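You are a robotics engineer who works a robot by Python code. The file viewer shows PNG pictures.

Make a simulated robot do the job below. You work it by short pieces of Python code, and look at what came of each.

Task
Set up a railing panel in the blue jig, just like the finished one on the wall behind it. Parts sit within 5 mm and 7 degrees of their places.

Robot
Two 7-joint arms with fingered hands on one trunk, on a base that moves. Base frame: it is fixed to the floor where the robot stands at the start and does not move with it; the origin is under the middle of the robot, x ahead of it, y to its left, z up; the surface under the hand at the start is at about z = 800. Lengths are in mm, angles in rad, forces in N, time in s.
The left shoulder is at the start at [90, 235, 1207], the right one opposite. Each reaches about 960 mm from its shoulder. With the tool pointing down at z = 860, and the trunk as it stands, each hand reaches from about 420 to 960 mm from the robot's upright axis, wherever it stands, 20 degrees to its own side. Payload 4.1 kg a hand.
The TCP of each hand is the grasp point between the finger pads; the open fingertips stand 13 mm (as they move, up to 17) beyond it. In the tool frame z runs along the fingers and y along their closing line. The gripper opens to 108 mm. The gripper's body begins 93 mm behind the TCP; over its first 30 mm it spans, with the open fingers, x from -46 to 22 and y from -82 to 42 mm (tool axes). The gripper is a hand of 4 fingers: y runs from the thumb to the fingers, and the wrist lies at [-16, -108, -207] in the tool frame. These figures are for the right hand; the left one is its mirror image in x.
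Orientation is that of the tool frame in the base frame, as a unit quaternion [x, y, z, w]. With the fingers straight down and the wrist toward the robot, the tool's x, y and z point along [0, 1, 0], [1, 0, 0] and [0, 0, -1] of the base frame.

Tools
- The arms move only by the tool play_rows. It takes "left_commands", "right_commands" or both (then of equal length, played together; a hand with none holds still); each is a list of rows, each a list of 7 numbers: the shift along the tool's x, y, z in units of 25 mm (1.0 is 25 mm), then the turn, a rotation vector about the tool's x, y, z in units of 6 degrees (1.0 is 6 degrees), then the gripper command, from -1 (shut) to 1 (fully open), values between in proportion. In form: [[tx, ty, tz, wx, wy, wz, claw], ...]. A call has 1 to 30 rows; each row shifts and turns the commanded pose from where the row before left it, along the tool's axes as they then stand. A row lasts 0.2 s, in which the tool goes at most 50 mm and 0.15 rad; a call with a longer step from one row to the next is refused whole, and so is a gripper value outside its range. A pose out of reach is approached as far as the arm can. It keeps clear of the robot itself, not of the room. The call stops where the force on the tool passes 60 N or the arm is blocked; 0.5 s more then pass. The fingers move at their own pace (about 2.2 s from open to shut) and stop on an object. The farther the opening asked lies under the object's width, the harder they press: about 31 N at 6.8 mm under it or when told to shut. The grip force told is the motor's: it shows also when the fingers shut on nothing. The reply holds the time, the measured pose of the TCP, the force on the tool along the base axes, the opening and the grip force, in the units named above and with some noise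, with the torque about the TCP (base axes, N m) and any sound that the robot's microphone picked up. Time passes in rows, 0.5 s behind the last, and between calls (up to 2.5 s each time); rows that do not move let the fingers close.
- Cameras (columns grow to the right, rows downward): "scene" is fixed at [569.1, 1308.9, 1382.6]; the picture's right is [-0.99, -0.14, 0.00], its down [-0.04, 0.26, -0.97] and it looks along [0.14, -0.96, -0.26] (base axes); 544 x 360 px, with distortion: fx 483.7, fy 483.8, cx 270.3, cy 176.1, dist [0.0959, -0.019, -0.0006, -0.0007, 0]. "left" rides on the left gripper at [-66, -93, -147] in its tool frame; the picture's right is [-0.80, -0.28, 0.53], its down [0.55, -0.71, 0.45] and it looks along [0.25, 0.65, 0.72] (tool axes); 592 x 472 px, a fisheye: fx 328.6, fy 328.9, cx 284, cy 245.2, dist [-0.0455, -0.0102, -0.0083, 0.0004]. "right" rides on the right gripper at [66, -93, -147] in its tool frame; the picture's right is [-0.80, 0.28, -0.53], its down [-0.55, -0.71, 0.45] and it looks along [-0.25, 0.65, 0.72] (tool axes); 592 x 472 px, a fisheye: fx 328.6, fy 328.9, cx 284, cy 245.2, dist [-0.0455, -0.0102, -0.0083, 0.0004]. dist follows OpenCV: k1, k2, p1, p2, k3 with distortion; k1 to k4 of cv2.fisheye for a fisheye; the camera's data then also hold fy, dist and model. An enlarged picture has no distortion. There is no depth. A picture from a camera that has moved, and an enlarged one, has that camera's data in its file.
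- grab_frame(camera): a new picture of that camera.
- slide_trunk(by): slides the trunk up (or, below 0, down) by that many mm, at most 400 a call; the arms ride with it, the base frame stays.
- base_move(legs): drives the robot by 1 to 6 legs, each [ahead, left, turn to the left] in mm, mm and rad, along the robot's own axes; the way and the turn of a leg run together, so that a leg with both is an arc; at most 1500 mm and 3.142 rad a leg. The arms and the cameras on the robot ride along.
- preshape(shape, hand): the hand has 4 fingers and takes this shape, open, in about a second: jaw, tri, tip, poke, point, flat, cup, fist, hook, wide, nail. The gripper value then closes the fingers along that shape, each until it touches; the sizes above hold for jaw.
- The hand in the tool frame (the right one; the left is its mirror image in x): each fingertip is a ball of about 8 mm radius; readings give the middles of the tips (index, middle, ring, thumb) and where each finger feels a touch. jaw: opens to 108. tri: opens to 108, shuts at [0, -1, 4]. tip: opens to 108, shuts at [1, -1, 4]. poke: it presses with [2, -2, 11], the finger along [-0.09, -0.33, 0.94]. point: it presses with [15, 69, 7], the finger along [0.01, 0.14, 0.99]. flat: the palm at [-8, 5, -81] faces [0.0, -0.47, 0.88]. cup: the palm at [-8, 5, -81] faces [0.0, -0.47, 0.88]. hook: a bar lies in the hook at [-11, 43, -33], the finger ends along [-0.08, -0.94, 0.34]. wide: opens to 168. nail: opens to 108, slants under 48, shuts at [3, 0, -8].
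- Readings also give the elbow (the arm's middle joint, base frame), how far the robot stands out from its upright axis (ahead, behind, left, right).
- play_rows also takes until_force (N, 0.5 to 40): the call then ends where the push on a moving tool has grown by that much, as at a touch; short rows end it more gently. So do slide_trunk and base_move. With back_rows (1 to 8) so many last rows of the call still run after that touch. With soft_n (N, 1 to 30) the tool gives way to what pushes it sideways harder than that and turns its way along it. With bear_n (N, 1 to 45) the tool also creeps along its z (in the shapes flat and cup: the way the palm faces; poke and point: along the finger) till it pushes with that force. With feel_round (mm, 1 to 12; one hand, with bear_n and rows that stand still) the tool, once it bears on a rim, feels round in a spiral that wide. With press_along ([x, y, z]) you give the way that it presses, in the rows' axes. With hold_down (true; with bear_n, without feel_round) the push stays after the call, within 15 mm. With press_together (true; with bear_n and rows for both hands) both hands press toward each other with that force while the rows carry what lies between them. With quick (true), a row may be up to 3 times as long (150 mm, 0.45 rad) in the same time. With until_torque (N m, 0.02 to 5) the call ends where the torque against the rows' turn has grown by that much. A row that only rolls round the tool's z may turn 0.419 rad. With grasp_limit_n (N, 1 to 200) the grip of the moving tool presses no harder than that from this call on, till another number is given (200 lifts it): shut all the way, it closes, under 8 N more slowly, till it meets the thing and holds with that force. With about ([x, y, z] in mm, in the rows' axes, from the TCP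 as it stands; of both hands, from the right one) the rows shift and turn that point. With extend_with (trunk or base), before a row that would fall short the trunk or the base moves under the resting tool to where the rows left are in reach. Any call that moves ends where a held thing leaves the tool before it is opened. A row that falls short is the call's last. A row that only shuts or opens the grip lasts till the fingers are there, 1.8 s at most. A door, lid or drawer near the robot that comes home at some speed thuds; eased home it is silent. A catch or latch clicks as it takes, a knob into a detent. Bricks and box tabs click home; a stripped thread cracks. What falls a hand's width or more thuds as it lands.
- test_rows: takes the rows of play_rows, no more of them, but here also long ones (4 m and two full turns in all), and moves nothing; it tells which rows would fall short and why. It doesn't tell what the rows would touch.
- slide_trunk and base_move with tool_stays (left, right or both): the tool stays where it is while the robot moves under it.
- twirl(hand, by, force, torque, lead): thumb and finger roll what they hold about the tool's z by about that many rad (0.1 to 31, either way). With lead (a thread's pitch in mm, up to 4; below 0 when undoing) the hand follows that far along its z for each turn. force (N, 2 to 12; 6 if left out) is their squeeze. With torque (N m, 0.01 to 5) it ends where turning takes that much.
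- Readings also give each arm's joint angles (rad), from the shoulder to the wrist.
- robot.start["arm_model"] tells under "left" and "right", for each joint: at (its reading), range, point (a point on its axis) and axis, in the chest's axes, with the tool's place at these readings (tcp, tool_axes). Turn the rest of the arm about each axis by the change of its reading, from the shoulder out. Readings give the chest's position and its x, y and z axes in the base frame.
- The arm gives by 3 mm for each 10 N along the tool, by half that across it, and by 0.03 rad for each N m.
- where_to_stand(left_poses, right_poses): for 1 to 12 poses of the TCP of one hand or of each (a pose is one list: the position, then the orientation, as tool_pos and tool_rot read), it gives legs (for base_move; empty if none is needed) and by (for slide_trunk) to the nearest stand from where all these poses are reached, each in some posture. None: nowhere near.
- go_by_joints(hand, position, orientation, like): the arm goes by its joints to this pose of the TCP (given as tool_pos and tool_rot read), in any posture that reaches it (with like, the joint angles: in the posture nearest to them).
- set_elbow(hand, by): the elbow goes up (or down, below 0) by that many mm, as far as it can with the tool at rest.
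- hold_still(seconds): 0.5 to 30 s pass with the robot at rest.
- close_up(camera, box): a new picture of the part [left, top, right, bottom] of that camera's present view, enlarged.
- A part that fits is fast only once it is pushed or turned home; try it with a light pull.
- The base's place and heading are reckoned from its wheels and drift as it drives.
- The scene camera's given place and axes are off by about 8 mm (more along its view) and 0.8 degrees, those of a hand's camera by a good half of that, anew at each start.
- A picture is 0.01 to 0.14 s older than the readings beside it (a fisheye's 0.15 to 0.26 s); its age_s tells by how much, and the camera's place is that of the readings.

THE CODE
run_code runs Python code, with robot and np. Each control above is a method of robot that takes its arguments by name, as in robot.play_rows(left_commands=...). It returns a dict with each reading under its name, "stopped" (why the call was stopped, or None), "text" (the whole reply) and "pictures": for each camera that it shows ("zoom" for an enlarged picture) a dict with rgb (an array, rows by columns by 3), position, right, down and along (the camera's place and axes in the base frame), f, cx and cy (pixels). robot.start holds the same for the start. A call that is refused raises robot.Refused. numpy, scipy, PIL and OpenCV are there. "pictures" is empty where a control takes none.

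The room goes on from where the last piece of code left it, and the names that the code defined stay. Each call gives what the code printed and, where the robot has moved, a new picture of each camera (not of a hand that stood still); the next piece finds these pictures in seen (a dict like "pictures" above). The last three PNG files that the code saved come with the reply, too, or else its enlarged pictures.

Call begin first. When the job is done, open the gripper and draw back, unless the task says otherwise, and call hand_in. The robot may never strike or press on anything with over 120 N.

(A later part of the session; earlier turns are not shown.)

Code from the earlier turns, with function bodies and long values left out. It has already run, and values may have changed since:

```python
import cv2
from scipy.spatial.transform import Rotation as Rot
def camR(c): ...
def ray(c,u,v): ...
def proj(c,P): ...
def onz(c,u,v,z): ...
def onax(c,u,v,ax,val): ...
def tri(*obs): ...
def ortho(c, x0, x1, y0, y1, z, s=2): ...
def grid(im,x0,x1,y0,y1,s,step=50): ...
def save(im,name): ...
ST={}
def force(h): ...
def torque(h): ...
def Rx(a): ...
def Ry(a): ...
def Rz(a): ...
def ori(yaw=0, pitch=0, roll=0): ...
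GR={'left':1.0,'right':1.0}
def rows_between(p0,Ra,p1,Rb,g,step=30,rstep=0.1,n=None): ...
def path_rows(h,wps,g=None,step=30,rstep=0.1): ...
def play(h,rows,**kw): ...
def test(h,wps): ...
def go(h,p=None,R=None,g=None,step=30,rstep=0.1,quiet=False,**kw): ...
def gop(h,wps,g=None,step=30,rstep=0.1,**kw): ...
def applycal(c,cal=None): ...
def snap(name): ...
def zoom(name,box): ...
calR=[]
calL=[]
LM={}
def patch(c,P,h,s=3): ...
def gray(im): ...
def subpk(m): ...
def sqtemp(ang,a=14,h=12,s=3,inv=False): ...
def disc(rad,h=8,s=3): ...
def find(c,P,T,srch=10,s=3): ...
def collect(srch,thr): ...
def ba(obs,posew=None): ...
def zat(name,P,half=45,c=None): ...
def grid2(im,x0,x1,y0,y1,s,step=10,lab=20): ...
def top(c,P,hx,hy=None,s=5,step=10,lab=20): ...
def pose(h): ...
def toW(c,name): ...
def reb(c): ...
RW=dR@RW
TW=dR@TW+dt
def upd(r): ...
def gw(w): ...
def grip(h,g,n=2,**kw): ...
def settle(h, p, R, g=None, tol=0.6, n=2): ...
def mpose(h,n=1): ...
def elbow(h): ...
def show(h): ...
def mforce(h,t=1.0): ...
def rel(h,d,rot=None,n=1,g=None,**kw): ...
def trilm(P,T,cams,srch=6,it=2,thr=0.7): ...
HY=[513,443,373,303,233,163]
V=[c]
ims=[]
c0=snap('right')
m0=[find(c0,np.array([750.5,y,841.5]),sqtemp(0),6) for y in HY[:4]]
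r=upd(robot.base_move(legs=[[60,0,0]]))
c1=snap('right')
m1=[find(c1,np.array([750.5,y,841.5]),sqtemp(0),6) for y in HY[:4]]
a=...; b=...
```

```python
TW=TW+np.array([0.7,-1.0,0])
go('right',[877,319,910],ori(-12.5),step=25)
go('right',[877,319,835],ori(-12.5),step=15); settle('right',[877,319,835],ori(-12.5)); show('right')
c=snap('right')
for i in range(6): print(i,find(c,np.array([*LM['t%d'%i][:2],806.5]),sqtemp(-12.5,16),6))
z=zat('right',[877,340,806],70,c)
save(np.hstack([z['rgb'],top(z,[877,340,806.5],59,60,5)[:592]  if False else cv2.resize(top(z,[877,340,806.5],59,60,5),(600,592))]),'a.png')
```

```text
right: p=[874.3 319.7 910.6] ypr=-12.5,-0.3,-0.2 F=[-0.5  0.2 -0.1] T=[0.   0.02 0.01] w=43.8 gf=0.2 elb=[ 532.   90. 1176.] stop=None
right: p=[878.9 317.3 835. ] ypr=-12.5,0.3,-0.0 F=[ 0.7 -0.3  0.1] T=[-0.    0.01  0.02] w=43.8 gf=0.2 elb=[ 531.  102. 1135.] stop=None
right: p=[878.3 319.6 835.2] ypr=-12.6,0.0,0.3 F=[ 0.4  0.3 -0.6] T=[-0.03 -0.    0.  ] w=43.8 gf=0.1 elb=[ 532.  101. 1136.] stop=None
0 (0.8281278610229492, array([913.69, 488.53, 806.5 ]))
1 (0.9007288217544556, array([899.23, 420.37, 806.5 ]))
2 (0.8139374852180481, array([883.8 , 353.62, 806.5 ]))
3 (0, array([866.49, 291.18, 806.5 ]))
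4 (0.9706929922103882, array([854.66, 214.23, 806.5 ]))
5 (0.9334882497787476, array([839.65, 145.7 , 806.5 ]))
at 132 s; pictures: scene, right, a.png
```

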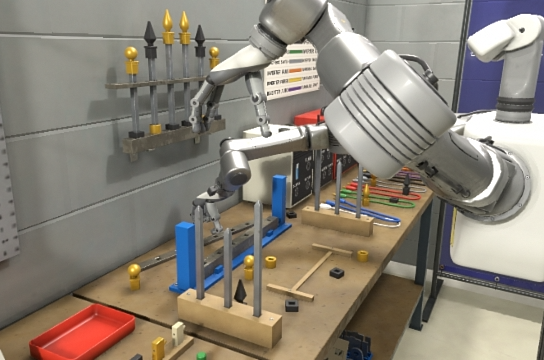

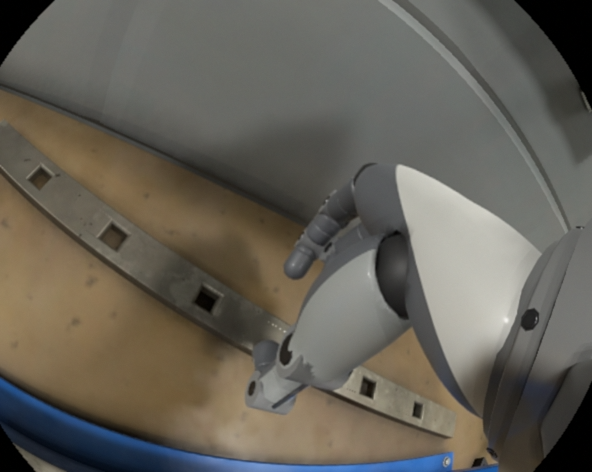

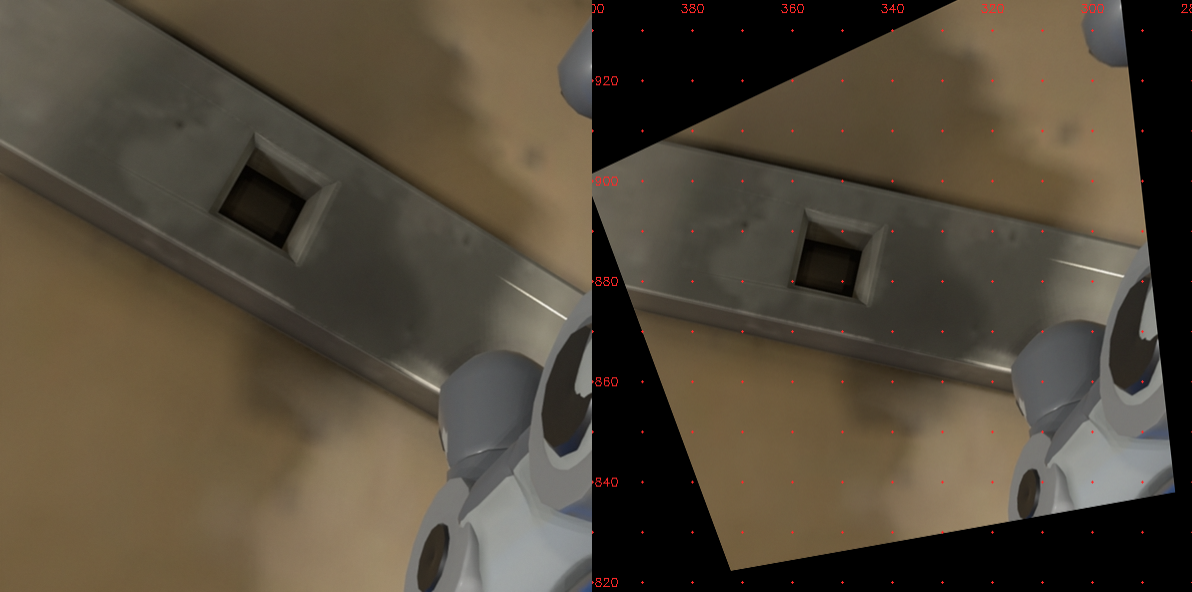

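```python
go('right',[876.8,317.4,810],ori(-12.5),step=6); settle('right',[876.8,317.4,810],ori(-12.5),n=3); show('right')
r=play('right',[[0,0,0,0,0,0,GR['right']]]*8,bear_n=3); show('right'); print({k:v for k,v in r.items() if 'touch' in k or 'bear' in k}, ST['right_fingertips'])
print(r['text'])
z=zoom('right',[200,230,360,390])
```

```text
right: p=[878.3 317.1 810.7] ypr=-12.6,0.0,0.3 F=[0.5 0.9 0.3] T=[ 0.01 -0.03  0.  ] w=43.8 gf=0.1 elb=[ 532.  107. 1118.] stop=None
right: p=[878.  317.7 810.5] ypr=-12.3,0.1,-0.1 F=[0.6 0.3 0.5] T=[0.02 0.02 0.  ] w=43.8 gf=0.0 elb=[ 533.  107. 1121.] stop=None
right: p=[876.5 317.  801.2] ypr=-12.3,0.1,-0.1 F=[-0.2  0.2  1.1] T=[-0.03 -0.01  0.01] w=44.0 gf=0.1 elb=[ 531.  107. 1114.] stop=None
{'right_touch': [[4.3, 27.5, 1.6], None, None, None]} [[0.2, 29.2, -8.3], [-9.2, -3.4, -50.7], [-27.4, -7.9, -60.0], [-0.2, -30.0, -9.3]]
time_s: 138.5
left_tool_pos: [739.8, 470.7, 1234.0]
left_tool_rot: [0.762, 0.647, 0.0, 0.002]
left_wrist_force: [-0.1, 0.9, -0.6]
left_mean force: [0.01, -0.02, 0.08]
left_ft_torque: [0.01, 0.0, 0.03]
left_width: 107.4
left_finger_force: 0.1
left_shape: jaw
left_fingertips: [[-8.9, 60.8, 4.4], [10.1, 61.5, 4.4], [27.5, 61.9, 0.2], [6.4, -61.4, 2.2]]
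left_joint angles: [1.876, 1.791, -1.15, 2.34, 1.695, -1.55, 1.173]
left_elbow: [501.3, 795.9, 1315.1]
right_tool_pos: [931.8, 0.3, 801.2]
right_tool_rot: [0.873, 0.487, 0.0, 0.001]
right_wrist_force: [-0.1, 0.3, 1.1]
right_mean force: [0.14, -0.04, -0.03]
right_ft_torque: [-0.03, 0.0, 0.01]
right_width: 44.0
right_finger_force: 0.1
right_shape: nail
right_fingertips: [[0.2, 29.2, -8.3], [-9.2, -3.4, -50.7], [-27.4, -7.9, -60.0], [-0.2, -30.0, -9.3]]
right_touch: [[4.3, 27.5, 1.6], -, -, -]
right_joint angles: [1.445, 0.332, -1.461, 0.744, -2.098, 0.997, -2.014]
right_elbow: [536.5, -83.2, 1113.9]
right joints allow a turn about the tool's z of: [0.524, -0.524]
trunk travel left (down, up): [-651.0, 289.0]
robot x, y, heading: [167.7, 290.8, -0.343]
stands out: [887.0, 289.0, 663.0, 314.0]
chest position: [173.0, 294.2, 1144.6]
chest axes: [[0.9413, -0.3377, -0.004], [0.3377, 0.9413, -0.0015], [0.0043, 0.0001, 1.0]]
at 138 s; pictures: scene, right, 236_zoom.png
```

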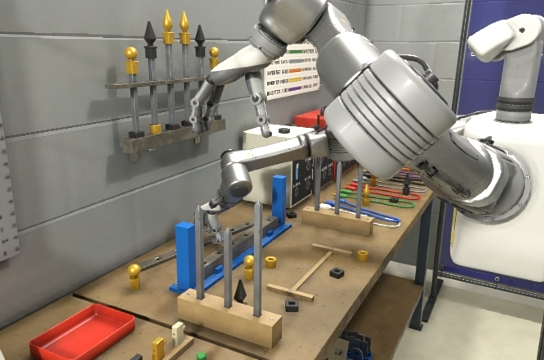

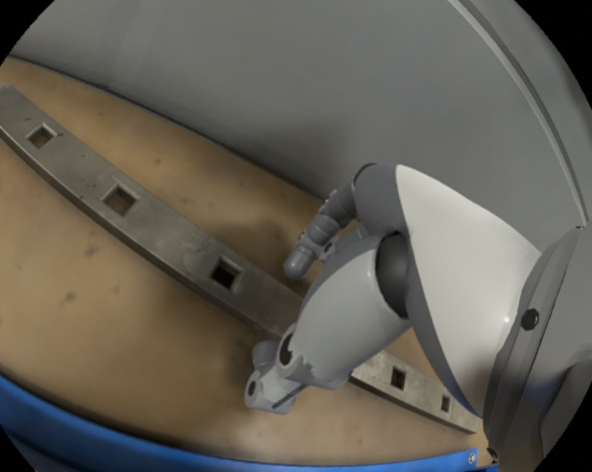

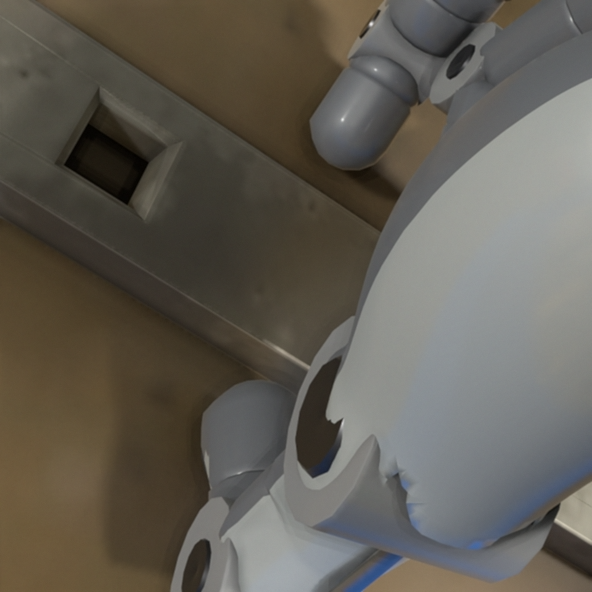

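```python
rel('right',[-0.3,-1.3,0])
r=play('right',[[0,0,0,0,0,0,GR['right']]]*5,bear_n=3); show('right'); print(ST['right_touch'] if 'right_touch' in r else None)
r=play('right',[[0,0,0,0,0,0,-1]]*8,bear_n=3,grasp_limit_n=25); show('right'); print(r.get('right_touch'),ST['right_fingertips'])
rel('right',[0,0,10],n=3); F=mforce('right'); show('right'); print(F,ST['right_touch'],ST['right_fingertips'])
z=zoom('right',[200,230,360,390])
```

```text
right: p=[876.9 314.4 800.4] ypr=-12.3,0.2,-0.1 F=[0.2 0.9 2.6] T=[-0.   -0.09  0.03] w=44.5 gf=0.1 elb=[ 528.  108. 1117.] stop=None
[[4.0, 28.5, 1.2], None, None, None]
right: p=[875.5 315.2 801.1] ypr=-12.5,0.1,-0.1 F=[-1.3 -0.7  1.7] T=[ 0.01  0.07 -0.07] w=25.0 gf=24.9 elb=[ 528.  108. 1117.] stop=None
[[2.0, 16.0, -8.0], None, None, [-1.0, -16.1, -5.3]] [[1.8, 18.6, -7.7], [-8.8, -3.7, -61.6], [-26.8, -7.3, -67.8], [0.4, -20.9, -8.7]]
right: p=[877.  315.5 806.1] ypr=-12.5,0.1,-0.1 F=[-0.5 -0.7 -5.4] T=[ 0.04  0.06 -0.08] w=21.1 gf=24.8 elb=[ 529.  107. 1119.] stop=None
[-0.18 -0.21 -6.41] [[-0.5, 14.0, -4.2], None, None, [-4.3, -15.4, -1.1]] [[1.5, 19.1, -7.6], [-9.2, -1.5, -63.4], [-26.7, -3.9, -70.9], [0.4, -19.9, -7.9]]
at 144 s; pictures: scene, right, 243_zoom.png
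```

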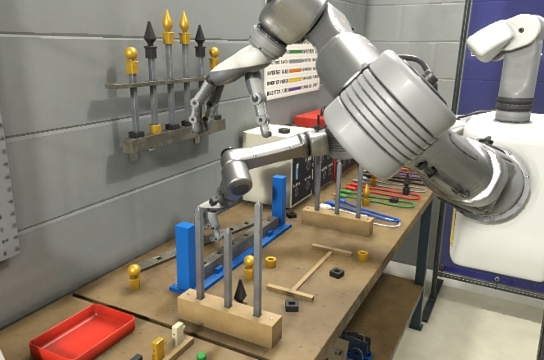

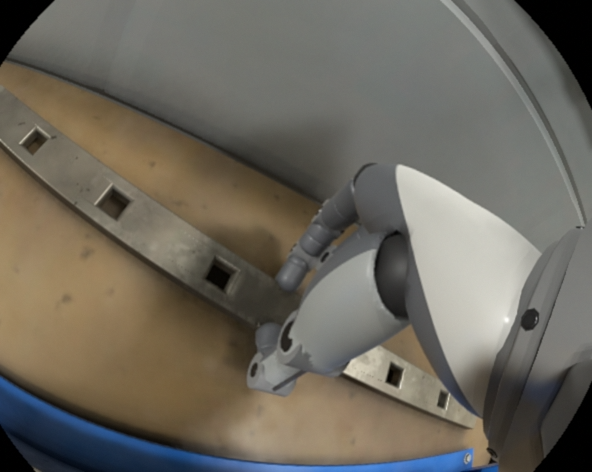

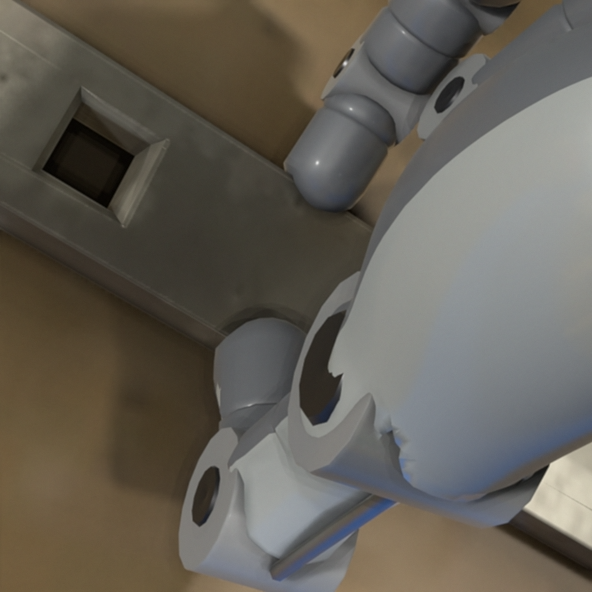

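```python
rel('right',[0,0,4],n=3); F=mforce('right'); show('right'); print(F,ST['right_touch'],ST['right_fingertips'])
F=mforce('right',3); print(F,ST['right_touch'],ST['right_width'])
c=snap('right')
for i in range(6): print(i,find(c,np.array([*LM['t%d'%i][:2],810]),sqtemp(-12.5,16),8))
z=zoom('right',[200,230,360,390])
z2=zoom('right',[400,370,490,460])
z3=zoom('scene',[135,225,225,280])
```

```text
right: p=[876.8 315.8 811.2] ypr=-12.4,0.1,-0.1 F=[-0.6 -0.3 -0.7] T=[ 0.01 -0.01  0.  ] w=4.0 gf=0.1 elb=[ 532.  103. 1124.] stop=None
[ 0.25  0.17 -3.08] [[-0.6, 14.8, -0.3], None, None, [-5.3, -14.6, 0.1]] [[3.3, 10.0, -7.6], [-9.5, -5.2, -52.8], [-27.2, -7.3, -61.8], [2.6, -10.2, -8.8]]
[-0.11  0.01 -0.08] [[-0.6, 14.8, -0.3], None, None, [-5.3, -14.6, 0.1]] 0.2
0 (0, array([904.89, 488.79, 810.  ]))
1 (0, array([889.98, 422.16, 810.  ]))
2 (0.786297082901001, array([879.85, 355.94, 810.  ]))
3 (0, array([867.82, 277.18, 810.  ]))
4 (0, array([861.2 , 217.45, 810.  ]))
5 (0.3866485357284546, array([830.58, 155.26, 810.  ]))
at 150 s; pictures: scene, right, 249_zoom.png, 250_zoom.png, 251_zoom.png
```

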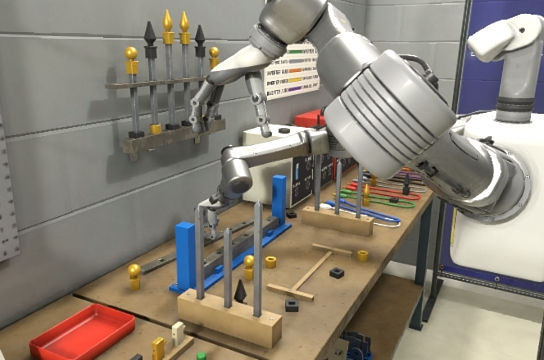

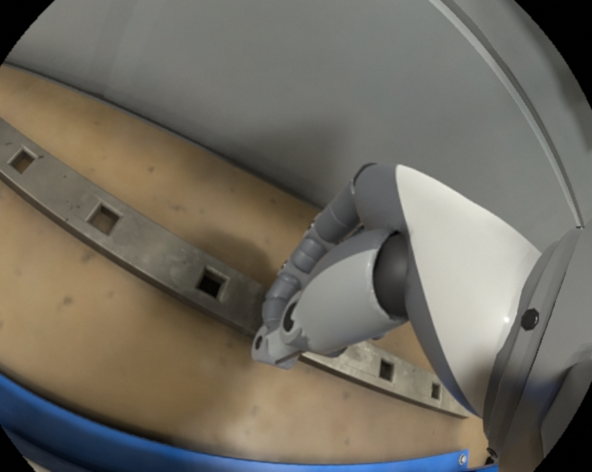

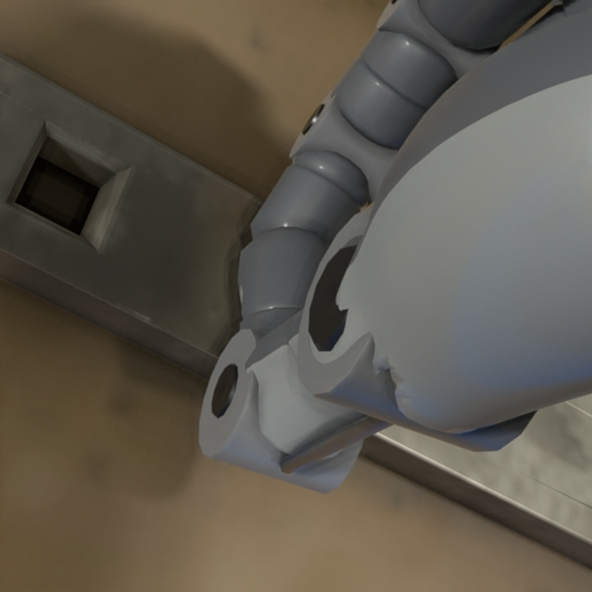

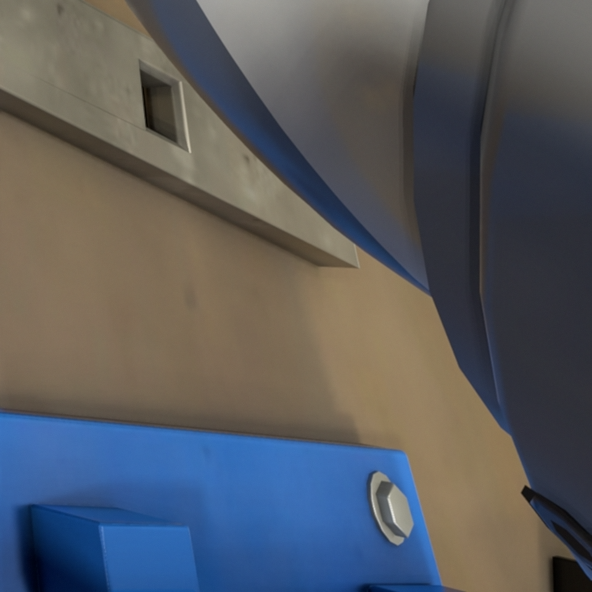

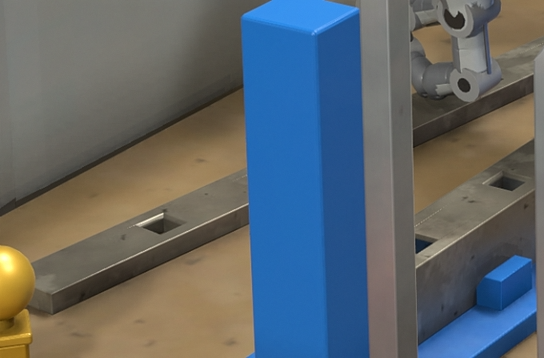

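```python
go('right',[876,317,840],ori(-12.5),step=10)
upd(robot.preshape(shape='tri',hand='right')); GR['right']=1
grip('right',gw(30),grasp_limit_n=200); grip('right',gw(48))
c=snap('right')
H=[]
for i in range(6):
    sc,Q=find(c,np.array([*LM['t%d'%i][:2],807.5]),sqtemp(-12.5,16),10); print(i,round(sc,2),Q); H.append(Q)
z=zat('right',[877,340,806],70,c)
save(top(z,[877,345,807.5],40,60,8,5,10),'a.png')
```

```text
right: p=[875.4 315.2 812.9] ypr=-12.4,0.1,-0.1 F=[0.3 0.5 0. ] T=[-0.02 -0.02  0.03] w=0.2 gf=24.8 elb=[ 532.  103. 1124.] stop=stopped in row 1 (right hand): the held thing left the tool; the commanded pose is now the measured one
right: p=[876.3 315.5 812.6] ypr=-12.2,0.2,-0.1 F=[ 0.1 -1.2  0.3] T=[0.04 0.01 0.  ] w=33.2 gf=24.8 elb=[ 531.  107. 1120.] stop=None
   tips [[8.9, 24.4, 3.7], [-9.4, 22.0, 4.3], [-27.4, -8.5, -59.4], [-1.9, -24.0, 3.1]] {'right_touch': [None, None, None, [1.4, -20.6, 8.8]]}
right: p=[876.  315.6 812.5] ypr=-12.2,0.2,-0.1 F=[-2.8 -0.6  0.7] T=[ 0.01 -0.02  0.01] w=40.4 gf=0.1 elb=[ 531.  107. 1120.] stop=None
   tips [[8.3, 26.3, 4.7], [-10.3, 26.0, 3.1], [-26.6, -8.1, -62.5], [-1.2, -23.3, 2.0]] {'right_touch': [[12.9, 26.0, 12.7], None, None, [-0.6, -15.9, 3.2]]}
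0 0 [902.89 491.79 807.5 ]
1 0.87 [890.67 422.99 807.5 ]
2 0.79 [880.43 355.43 807.5 ]
3 0.03 [862.48 275.83 807.5 ]
4 0.94 [861.2  214.43 807.5 ]
5 0 [847.83 145.67 807.5 ]
at 155 s; pictures: scene, right, a.png
```

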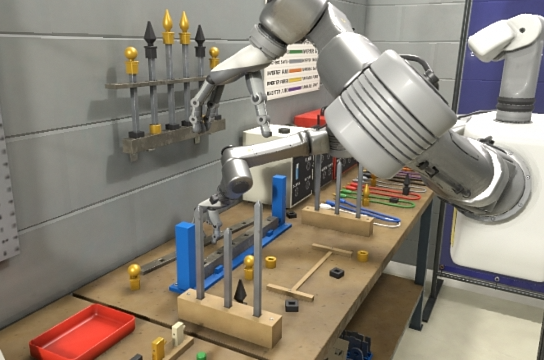

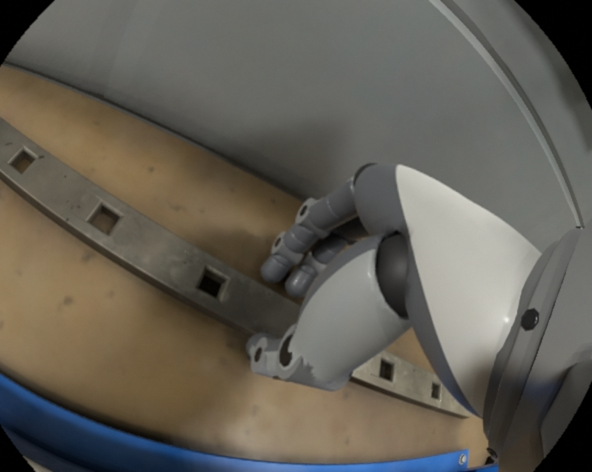

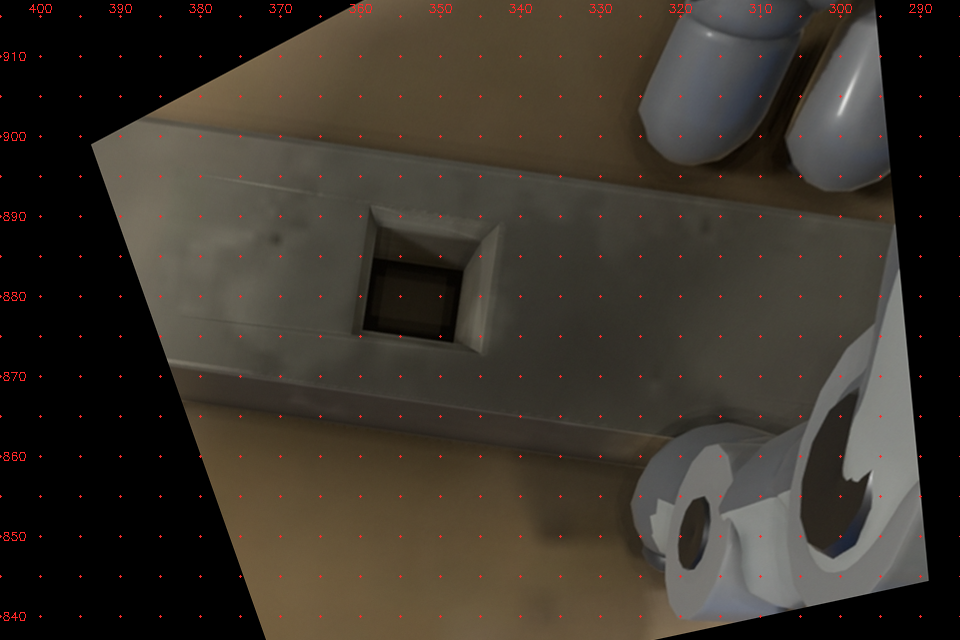

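```python
class Stop(Exception): pass
def play(h,rows,ok=False,**kw):
    r=None
    for i in range(0,len(rows),30):
        ST.pop(h+'_touch',None)
        r=upd(robot.play_rows(**{h+'_commands':rows[i:i+30]},**kw))
        GR[h]=rows[min(i+29,len(rows)-1)][6]
        short=[k for k in r if 'out of reach' in k]
        if short and not ok: show(h); raise Stop(str(r[short[0]]))
        if r['stopped']:
            if not(ok or 'until_force' in kw or 'until_torque' in kw or 'feel_round' in kw): show(h); raise Stop(r['stopped'])
            break
    return r
def hold(h,n,g=None,**kw): return play(h,[[0,0,0,0,0,0,GR[h] if g is None else float(g)]]*n,**kw)
rel('right',[0,0,10],n=2)
grip('right',gw(50))
Rg=ori(-8.05,-2)
go('right',[876,318.3,820],Rg,step=5); settle('right',[876,318.3,820],Rg,n=3); show('right')
r=hold('right',10,bear_n=8); show('right'); print(r.get('right_touch'),ST['right_fingertips'])
r=hold('right',8,-1,bear_n=8); show('right'); print(r.get('right_touch'),ST['right_fingertips'])
z=zoom('right',[200,230,360,390])
```

```text
right: p=[874.7 315.5 822. ] ypr=-12.2,0.2,-0.1 F=[ 0.9 -0.4  0.3] T=[-0.01 -0.03  0.01] w=49.6 gf=0.1 elb=[ 530.  102. 1128.] stop=None
   tips [[9.4, 31.6, 4.4], [-8.1, 33.2, 4.5], [-27.2, -7.7, -59.1], [-2.9, -33.0, 3.0]] {}
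right: p=[876.8 318.5 820.6] ypr=-8.2,-1.9,0.2 F=[ 0.3 -0.4 -0.1] T=[ 0.01 -0.01  0.01] w=49.7 gf=0.0 elb=[ 532.   99. 1122.] stop=None
right: p=[875.8 319.7 818.5] ypr=-7.9,-1.8,0.1 F=[-0.6  0.1  0.3] T=[-0.01 -0.01 -0.02] w=49.7 gf=0.1 elb=[ 531.   99. 1122.] stop=None
right: p=[876.2 318.8 813.3] ypr=-8.6,-1.5,0.2 F=[-1.8  0.2  7.8] T=[-0.03 -0.22  0.  ] w=48.8 gf=0.1 elb=[ 532.  104. 1118.] stop=None
[[13.3, 32.1, 12.9], [-14.0, 30.8, 13.4], None, None] [[8.9, 31.2, 4.9], [-9.1, 32.9, 3.6], [-27.2, -7.7, -59.1], [-3.9, -33.7, 2.9]]
right: p=[876.6 317.6 814. ] ypr=-8.6,-1.9,-0.1 F=[ 1.1 -1.5  7.9] T=[ 0.01  0.13 -0.15] w=20.0 gf=31.0 elb=[ 532.  104. 1118.] stop=None
[[10.2, 13.9, 4.7], [-8.2, 13.9, 4.0], None, [-0.3, -16.6, 5.1]] [[11.9, 18.3, 5.2], [-9.4, 18.0, 3.4], [-26.6, -6.8, -69.9], [-0.5, -21.0, 3.1]]
at 165 s; pictures: scene, right, 271_zoom.png
```

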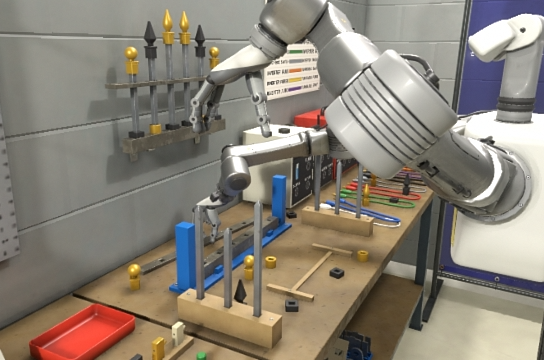

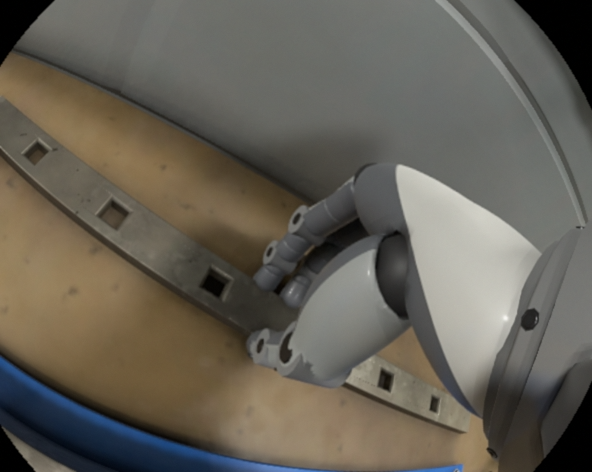

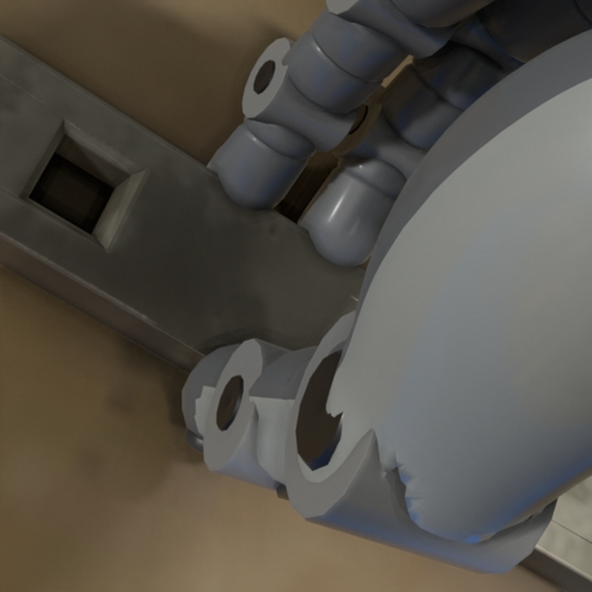

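```python
for i in range(4):
    rel('right',[0,0,3],n=2,ok=True); F=mforce('right',0.5); print(pose('right')[0].round(1),F.round(1),torque('right').round(2),ST.get('right_touch'),ST['right_width'])
F=mforce('right',4); print(F,ST.get('right_touch'),ST['right_width'])
z3=zoom('scene',[135,215,245,288])
```

```text
[878.  317.3 817.7] [ 4.5 -1.7  8.3] [0.03 0.23 0.02] [[11.1, 10.7, 5.3], [-8.7, 10.6, 5.0], None, [-3.7, -17.0, 9.9]] 14.9
[877.9 317.5 817.8] [ 3.  -0.5  4. ] [0.05 0.18 0.01] [[10.1, 11.1, 4.9], [-10.0, 10.9, 4.9], None, [-4.4, -17.1, 10.2]] 14.6
[876.8 317.9 817.8] [ 2.6 -1.7 -1. ] [-0.    0.07  0.04] [[9.9, 10.7, 4.8], [-9.4, 9.7, 5.0], None, [-4.8, -17.5, 9.5]] 14.3
[875.7 319.1 818. ] [-0.3  0.2 -8.2] [ 0.04 -0.03 -0.05] [[10.0, 8.8, 4.9], [-8.2, 9.8, 5.5], None, [-5.9, -19.7, 11.1]] 13.3
[ 1.11 -1.91 -3.66] [[13.4, 10.9, 11.1], [-8.2, 10.5, 10.8], None, [1.0, -20.1, 11.5]] 12.8
at 175 s; pictures: scene, right, 282_zoom.png
```

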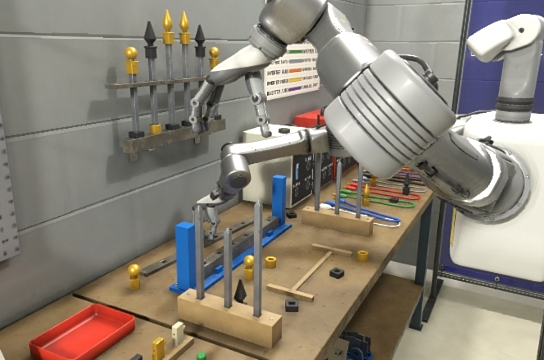

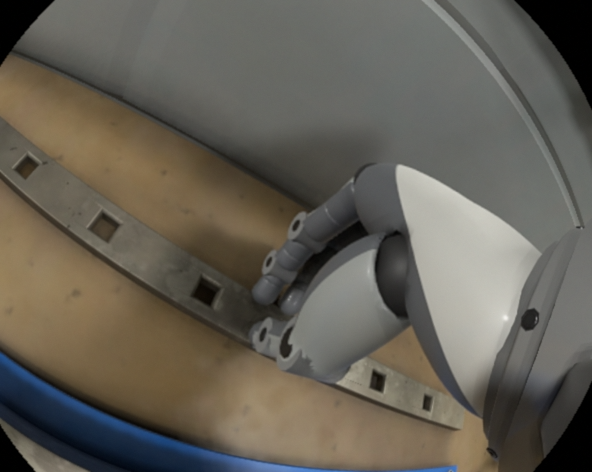

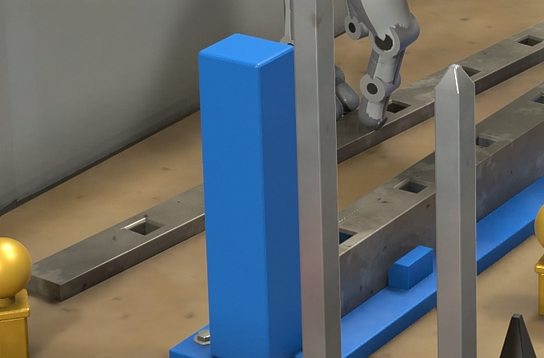

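```python
hold('right',2,gw(56),ok=True)
go('right',[876,318,860],ori(-8),step=10,ok=True)
go('right',[876,318,860],ori(-8),step=10)
c=snap('right')
H=[]
for i in range(6):
    s_=175-70*i; P=np.array([876+s_*np.sin(np.radians(8)),318+s_*np.cos(np.radians(8)),808.5])
    sc,Q=find(c,P,sqtemp(-8,16),10); print(i,round(sc,2),Q); H.append(Q)
upd(robot.preshape(shape='tri',hand='left')); GR['left']=1
print(test('left',[([560,500,1200],ori(0)),([800,480,1020],ori(-8)),([880,500,930],ori(-8)),([908,541,880],ori(-8,2)),([908,541,812],ori(-8,2))]))
```

```text
right: p=[874.2 317.7 860.7] ypr=-8.2,-0.1,0.1 F=[0.2 0.1 0.3] T=[ 0.02  0.02 -0.02] w=56.1 gf=0.0 elb=[ 533.   85. 1150.] stop=None
right: p=[875.8 317.4 860.7] ypr=-7.8,-0.3,0.0 F=[0.4 0.4 0.9] T=[ 0.    0.   -0.02] w=56.1 gf=0.0 elb=[ 531.   86. 1148.] stop=None
0 0.85 [890.57 494.32 808.5 ]
1 0.91 [883.93 425.68 808.5 ]
2 0.82 [876.4  358.09 808.5 ]
3 0.68 [870.46 289.1  808.5 ]
4 0 [871.39 211.36 808.5 ]
5 0.94 [857.52 148.57 808.5 ]
every row is in reach
left fingertips at the last pose, as now bent (base frame): [[1086.0, 165.0, 808.0], [1096.0, 182.0, 808.0], [1040.0, 230.0, 865.0], [986.0, 236.0, 806.0]]
at 179 s; pictures: scene, right
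```

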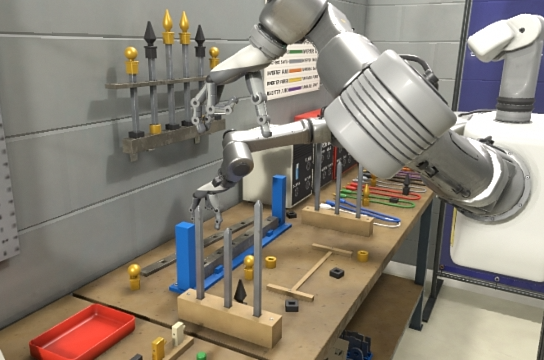

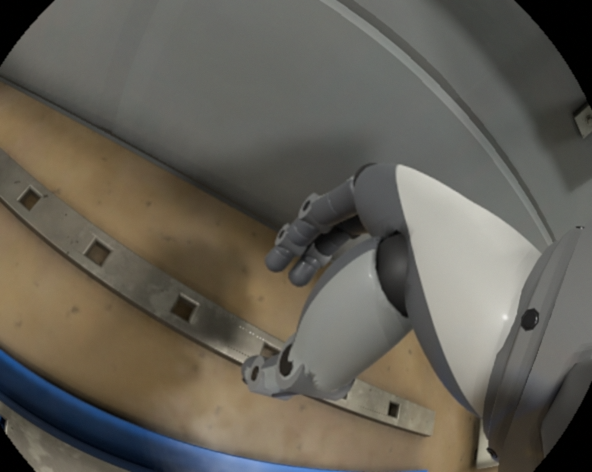

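```python
Rg=ori(-5.47,2.7)
grip('right',gw(42))
go('right',[874.5,321,822],Rg,step=8); settle('right',[874.5,321,822],Rg,n=3); show('right')
r=hold('right',14,bear_n=12); show('right'); print(r.get('right_touch'),ST['right_fingertips'])
r=hold('right',3,-1); show('right'); print(r.get('right_touch'),ST['right_fingertips'])
F=mforce('right',1.5); print(pose('right')[0].round(1),F,ST.get('right_touch'),ST['right_width'])
z=zoom('right',[200,230,360,390])
```

```text
right: p=[875.9 317.5 860.8] ypr=-7.8,-0.3,0.0 F=[-0.3 -0.2 -0.5] T=[-0.04  0.02  0.  ] w=41.4 gf=0.1 elb=[ 531.   86. 1148.] stop=None
   tips [[9.5, 29.1, 5.6], [-10.2, 28.0, 4.5], [-26.8, -7.2, -59.1], [-2.0, -29.5, 3.1]] {}
right: p=[875.2 321.4 821.1] ypr=-5.5,3.0,0.2 F=[ 1.1  0.1 -0.2] T=[-0.01 -0.04  0.  ] w=40.4 gf=0.0 elb=[ 530.   87. 1132.] stop=None
right: p=[873.9 321.  821.7] ypr=-5.6,2.5,-0.1 F=[-0.5 -0.9 -0.2] T=[-0.01 -0.    0.03] w=40.4 gf=0.1 elb=[ 534.   88. 1128.] stop=None
right: p=[874.4 322.4 813.7] ypr=-5.4,2.0,-0.1 F=[-0.6 -0.6 11.3] T=[0.08 0.37 0.04] w=40.4 gf=0.0 elb=[ 532.   93. 1122.] stop=None
[None, None, None, [1.1, -33.4, 12.9]] [[9.5, 29.1, 5.6], [-10.2, 28.0, 4.5], [-26.8, -7.2, -59.1], [-2.0, -29.5, 3.1]]
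right: p=[873.6 320.5 813.4] ypr=-5.4,2.0,-0.1 F=[-5.4 -0.7 12.6] T=[-0.01  0.26  0.05] w=20.0 gf=31.0 elb=[ 530.   94. 1125.] stop=None
[[9.5, 12.7, 4.6], [-10.0, 13.0, 5.1], None, [0.0, -19.2, 5.9]] [[9.7, 18.1, 4.0], [-9.5, 18.3, 4.1], [-26.6, -8.0, -64.0], [-0.7, -22.1, 4.0]]
[874.  320.5 813.2] [-6.12 -1.77 13.27] [[9.0, 12.9, 5.4], [-10.1, 12.9, 5.4], None, [-0.1, -19.4, 6.7]] 19.1
at 192 s; pictures: scene, right, 302_zoom.png
```

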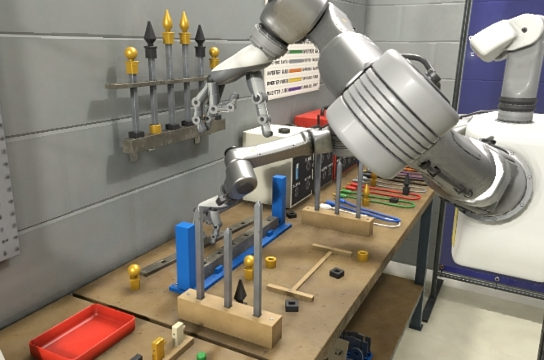

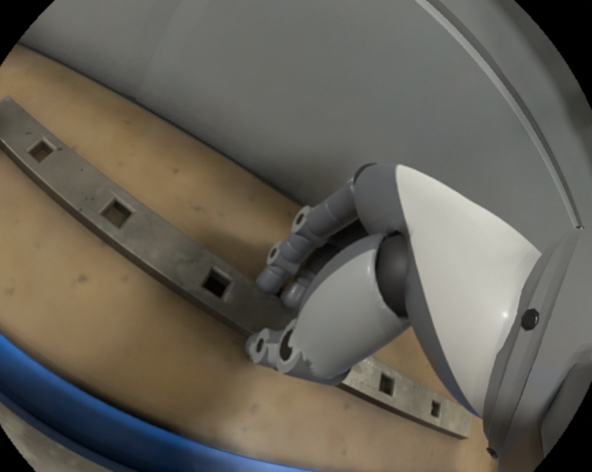

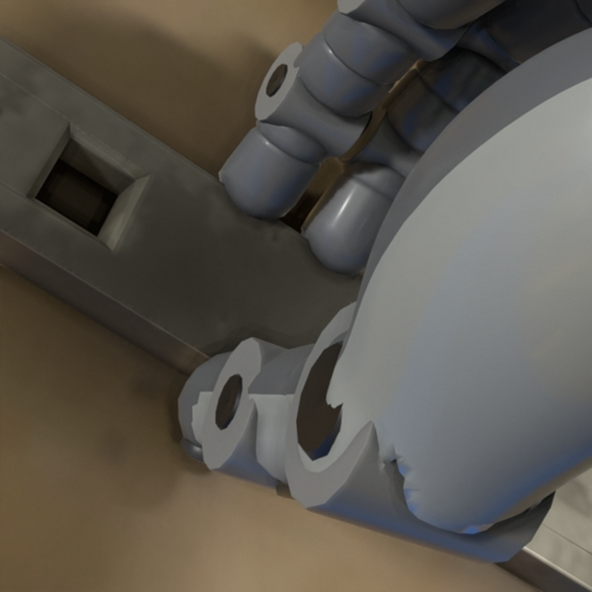

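```python
rel('right',[-1,0,10],n=3,ok=True)
for i in range(4):
    F=mforce('right',0.5); print(pose('right')[0].round(1),F.round(1),torque('right').round(2),ST.get('right_touch'),ST['right_width'])
z3=zoom('scene',[135,215,245,288])
```

```text
[874.4 322.4 820.1] [-2.4 -0.3  6.6] [ 0.05 -0.02 -0.28] [[11.6, 13.4, 11.4], [-5.8, 13.2, 11.1], None, [-3.2, -16.8, 10.1]] 15.2
[874.4 322.4 820.1] [-2.5 -0.4  6.3] [ 0.06  0.02 -0.27] [[12.0, 12.7, 11.2], [-4.9, 12.5, 11.0], None, [-3.8, -16.0, 10.2]] 15.2
[874.4 322.4 820.1] [-2.9 -0.2  6.5] [ 0.04 -0.02 -0.27] [[12.6, 12.2, 11.0], [-4.8, 12.7, 10.9], None, [-3.7, -15.8, 10.1]] 15.2
[874.4 322.4 820.1] [-3.  -0.3  6.3] [ 0.02  0.02 -0.27] [[11.4, 13.6, 11.4], [-5.1, 13.1, 10.4], None, [-4.0, -15.8, 9.2]] 15.2
at 195 s; pictures: scene, right, 309_zoom.png
```

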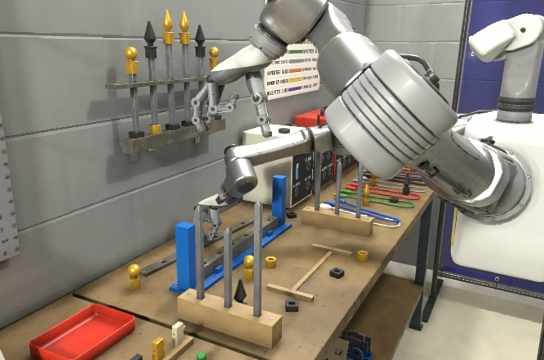

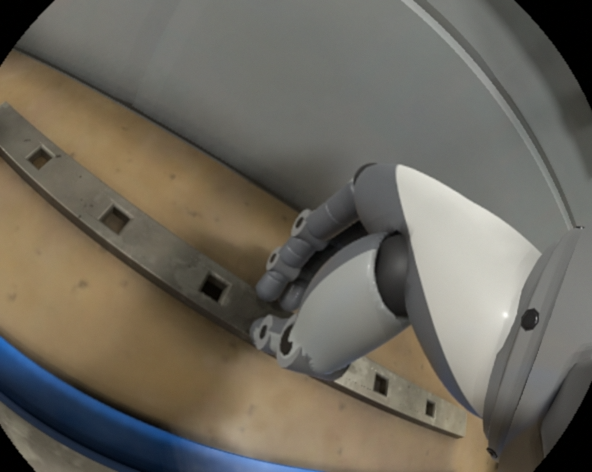

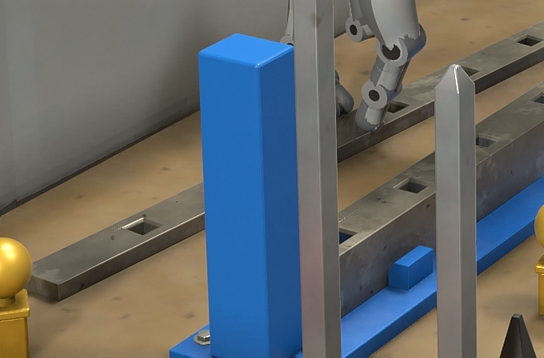

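```python
hold('right',2,gw(56),ok=True)
go('right',[874,320,870],ori(-6),step=10,ok=True)
AM=robot.start['arm_model']
def fk(h,q=None):
    m=AM[h]; q=np.array(ST[h+'_joint angles'] if q is None else q)
    pts=[np.array(p,float) for p in m['point']]+[np.array(m['tcp'],float)]; ax=[np.array(a,float) for a in m['axis']]; T=np.array(m['tool_axes'],float).T
    for i in range(7):
        Rm=Rot.from_rotvec(ax[i]/np.linalg.norm(ax[i])*(q[i]-m['at'][i])).as_matrix()
        for j in range(i+1,8): pts[j]=pts[i]+Rm@(pts[j]-pts[i])
        for j in range(i+1,7): ax[j]=Rm@ax[j]
        T=Rm@T
    C=np.array(ST['chest axes']).T; o=np.array(ST['chest position'])
    return np.array([RW@(o+C@p)+TW for p in pts]),np.array([RW@C@a for a in ax]),RW@C@T
OBS={'R1':(649,11,1093,8),'R2':(579,11,1024,8),'R3':(509,11,1060,8),'L1':(649,665,1060,8),'L2':(579,665,1024,8),'L3':(509,665,1093,8),'postR':(750,96,985,24),'postL':(750,580,985,24)}
def clear(h,verbose=True):
    P,_,_=fk(h); p,R=pose(h); cam=p+R@np.array([66 if h=='right' else -66,-93,-147])
    segs={'upper':(P[2],P[3],65),'elbow':(P[3],P[4],70),'fore':(P[4],P[5],48),'wrist':(P[5],P[6],50),'palm':(P[6],p+R@np.array([-12 if h=='right' else 12,-20,-110]),50),'cam':(cam,cam,28)}
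    out=[]
    for sn,(a,b,rad) in segs.items():
        S=a+np.linspace(0,1,25)[:,None]*(b-a)
        for k,(x,y,z,r_) in OBS.items():
            d=np.sqrt(np.maximum(np.hypot(S[:,0]-x,S[:,1]-y)-r_,0)**2+np.maximum(S[:,2]-z,0)**2).min()-rad
            out.append((round(d),sn,k))
    out.sort()
    if verbose: print('   clear',h,out[:3])
    return out[0][0]
print(fk('right')[0].round(0),pose('right')[0]); clear('right'); clear('left')
cl=snap('left'); zl1=zat('left',[750,580,960],30,cl); zl2=zat('left',[580,665,1000],70,cl)
save(np.hstack([zl1['rgb'],zl2['rgb']]),'a.png')
```

```text
right: p=[875.  318.1 868.4] ypr=-5.2,-0.1,-0.1 F=[-0.4  0.2  0.4] T=[ 0.05 -0.02  0.01] w=57.2 gf=0.1 elb=[ 533.   79. 1153.] stop=None
[[ 128.  176. 1144.]
 [ 149.  109. 1164.]
 [ 263.   92. 1163.]
 [ 533.   83. 1154.]
 [ 633.  128. 1142.]
 [ 761.  313. 1077.]
 [ 794.  310. 1033.]
 [ 871.  319.  871.]] [875.04 318.13 868.4 ]
   clear right [(46, 'elbow', 'R3'), (48, 'elbow', 'R1'), (50, 'upper', 'R3')]
   clear left [(203, 'palm', 'L3'), (259, 'wrist', 'L3'), (262, 'palm', 'L1')]
at 199 s; pictures: scene, right, a.png
```

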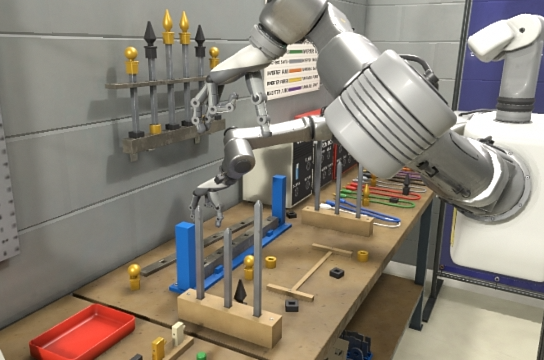

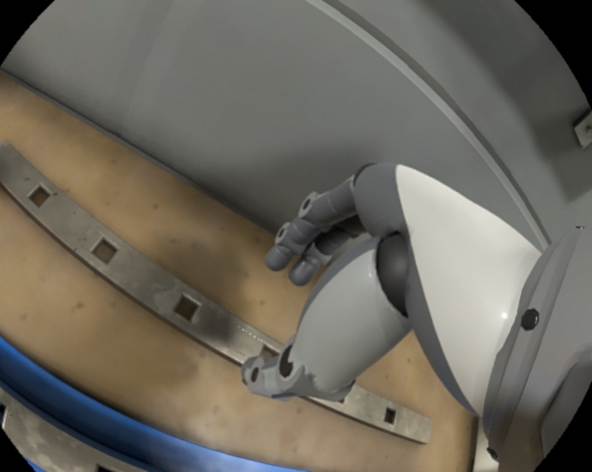

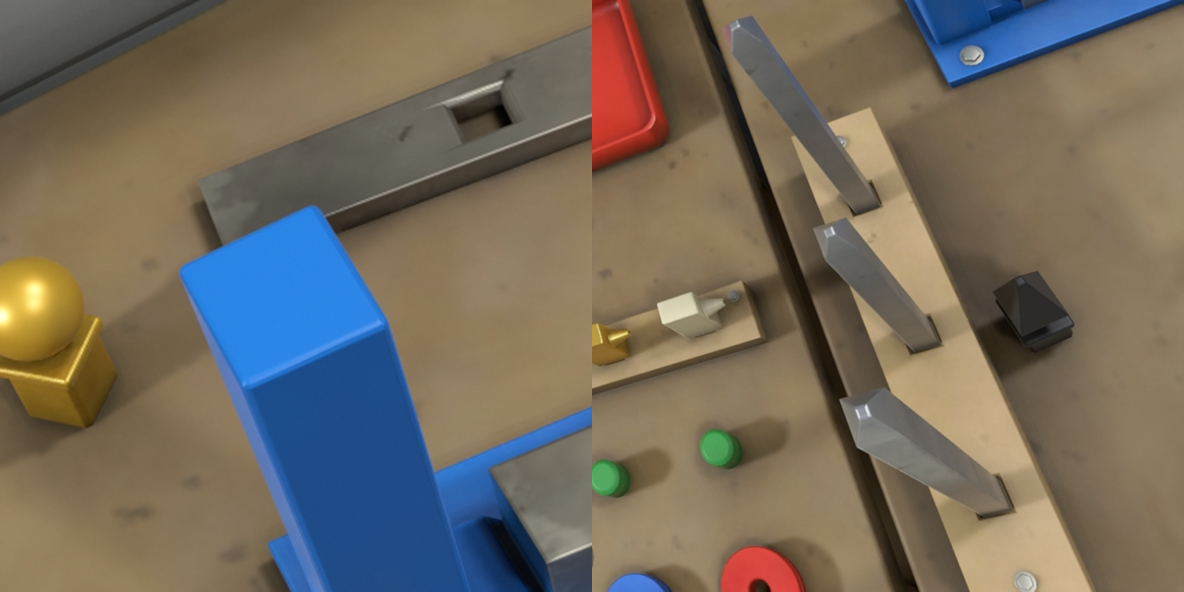

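```python
for uv,X in (((388,325),733),((246,388),733),((318,207),767),((181,272),767)): print(onax(zl1,*uv,0,X))
for uv in ((737,33),(829,233),(865,411)): print(onax(zl2,uv[0]-592,uv[1],1,665.5))
r=upd(robot.slide_trunk(by=95,tool_stays='right')); show('right'); show('left'); clear('right')
print(test('right',[([874,320,812],ori(-5)),([870,231,812],ori(0))]))
print(test('left',[([620,480,1200],ori(0)),([800,461,1000],ori(0)),([870,461,850],ori(0,2)),([870,461,798],ori(0,2))]))
print(ST['trunk travel left (down, up)'])
```

```text
[733.   565.08 965.07]
[733.   593.68 965.09]
[767.   564.82 965.31]
[767.   594.04 965.01]
[ 661.44  665.5  1029.21]
[589.43 665.5  991.21]
[ 515.47  665.5  1061.36]
right: p=[874.6 318.2 867.1] ypr=-5.2,-0.1,-0.1 F=[-0.2  0.   0.4] T=[ 0.01 -0.01  0.01] w=57.2 gf=0.0 elb=[ 527.  103. 1193.] stop=None
left: p=[ 539.9  695.5 1326.9] ypr=10.0,0.2,0.0 F=[ 0.6 -0.9  0.5] T=[-0.02  0.03  0.  ] w=105.3 gf=0.0 elb=[ 205.  927. 1402.] stop=None
   clear right [(74, 'elbow', 'R1'), (88, 'elbow', 'R3'), (93, 'upper', 'R3')]
every row is in reach
right fingertips at the last pose, as now bent (base frame): [[934.0, -82.0, 809.0], [928.0, -100.0, 809.0], [882.0, -102.0, 873.0], [862.0, -69.0, 811.0]]
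every row is in reach
left fingertips at the last pose, as now bent (base frame): [[1029.0, 109.0, 797.0], [1037.0, 127.0, 797.0], [974.0, 167.0, 859.0], [920.0, 165.0, 795.0]]
[-746.0, 194.0]
at 201 s; pictures: scene, left
```

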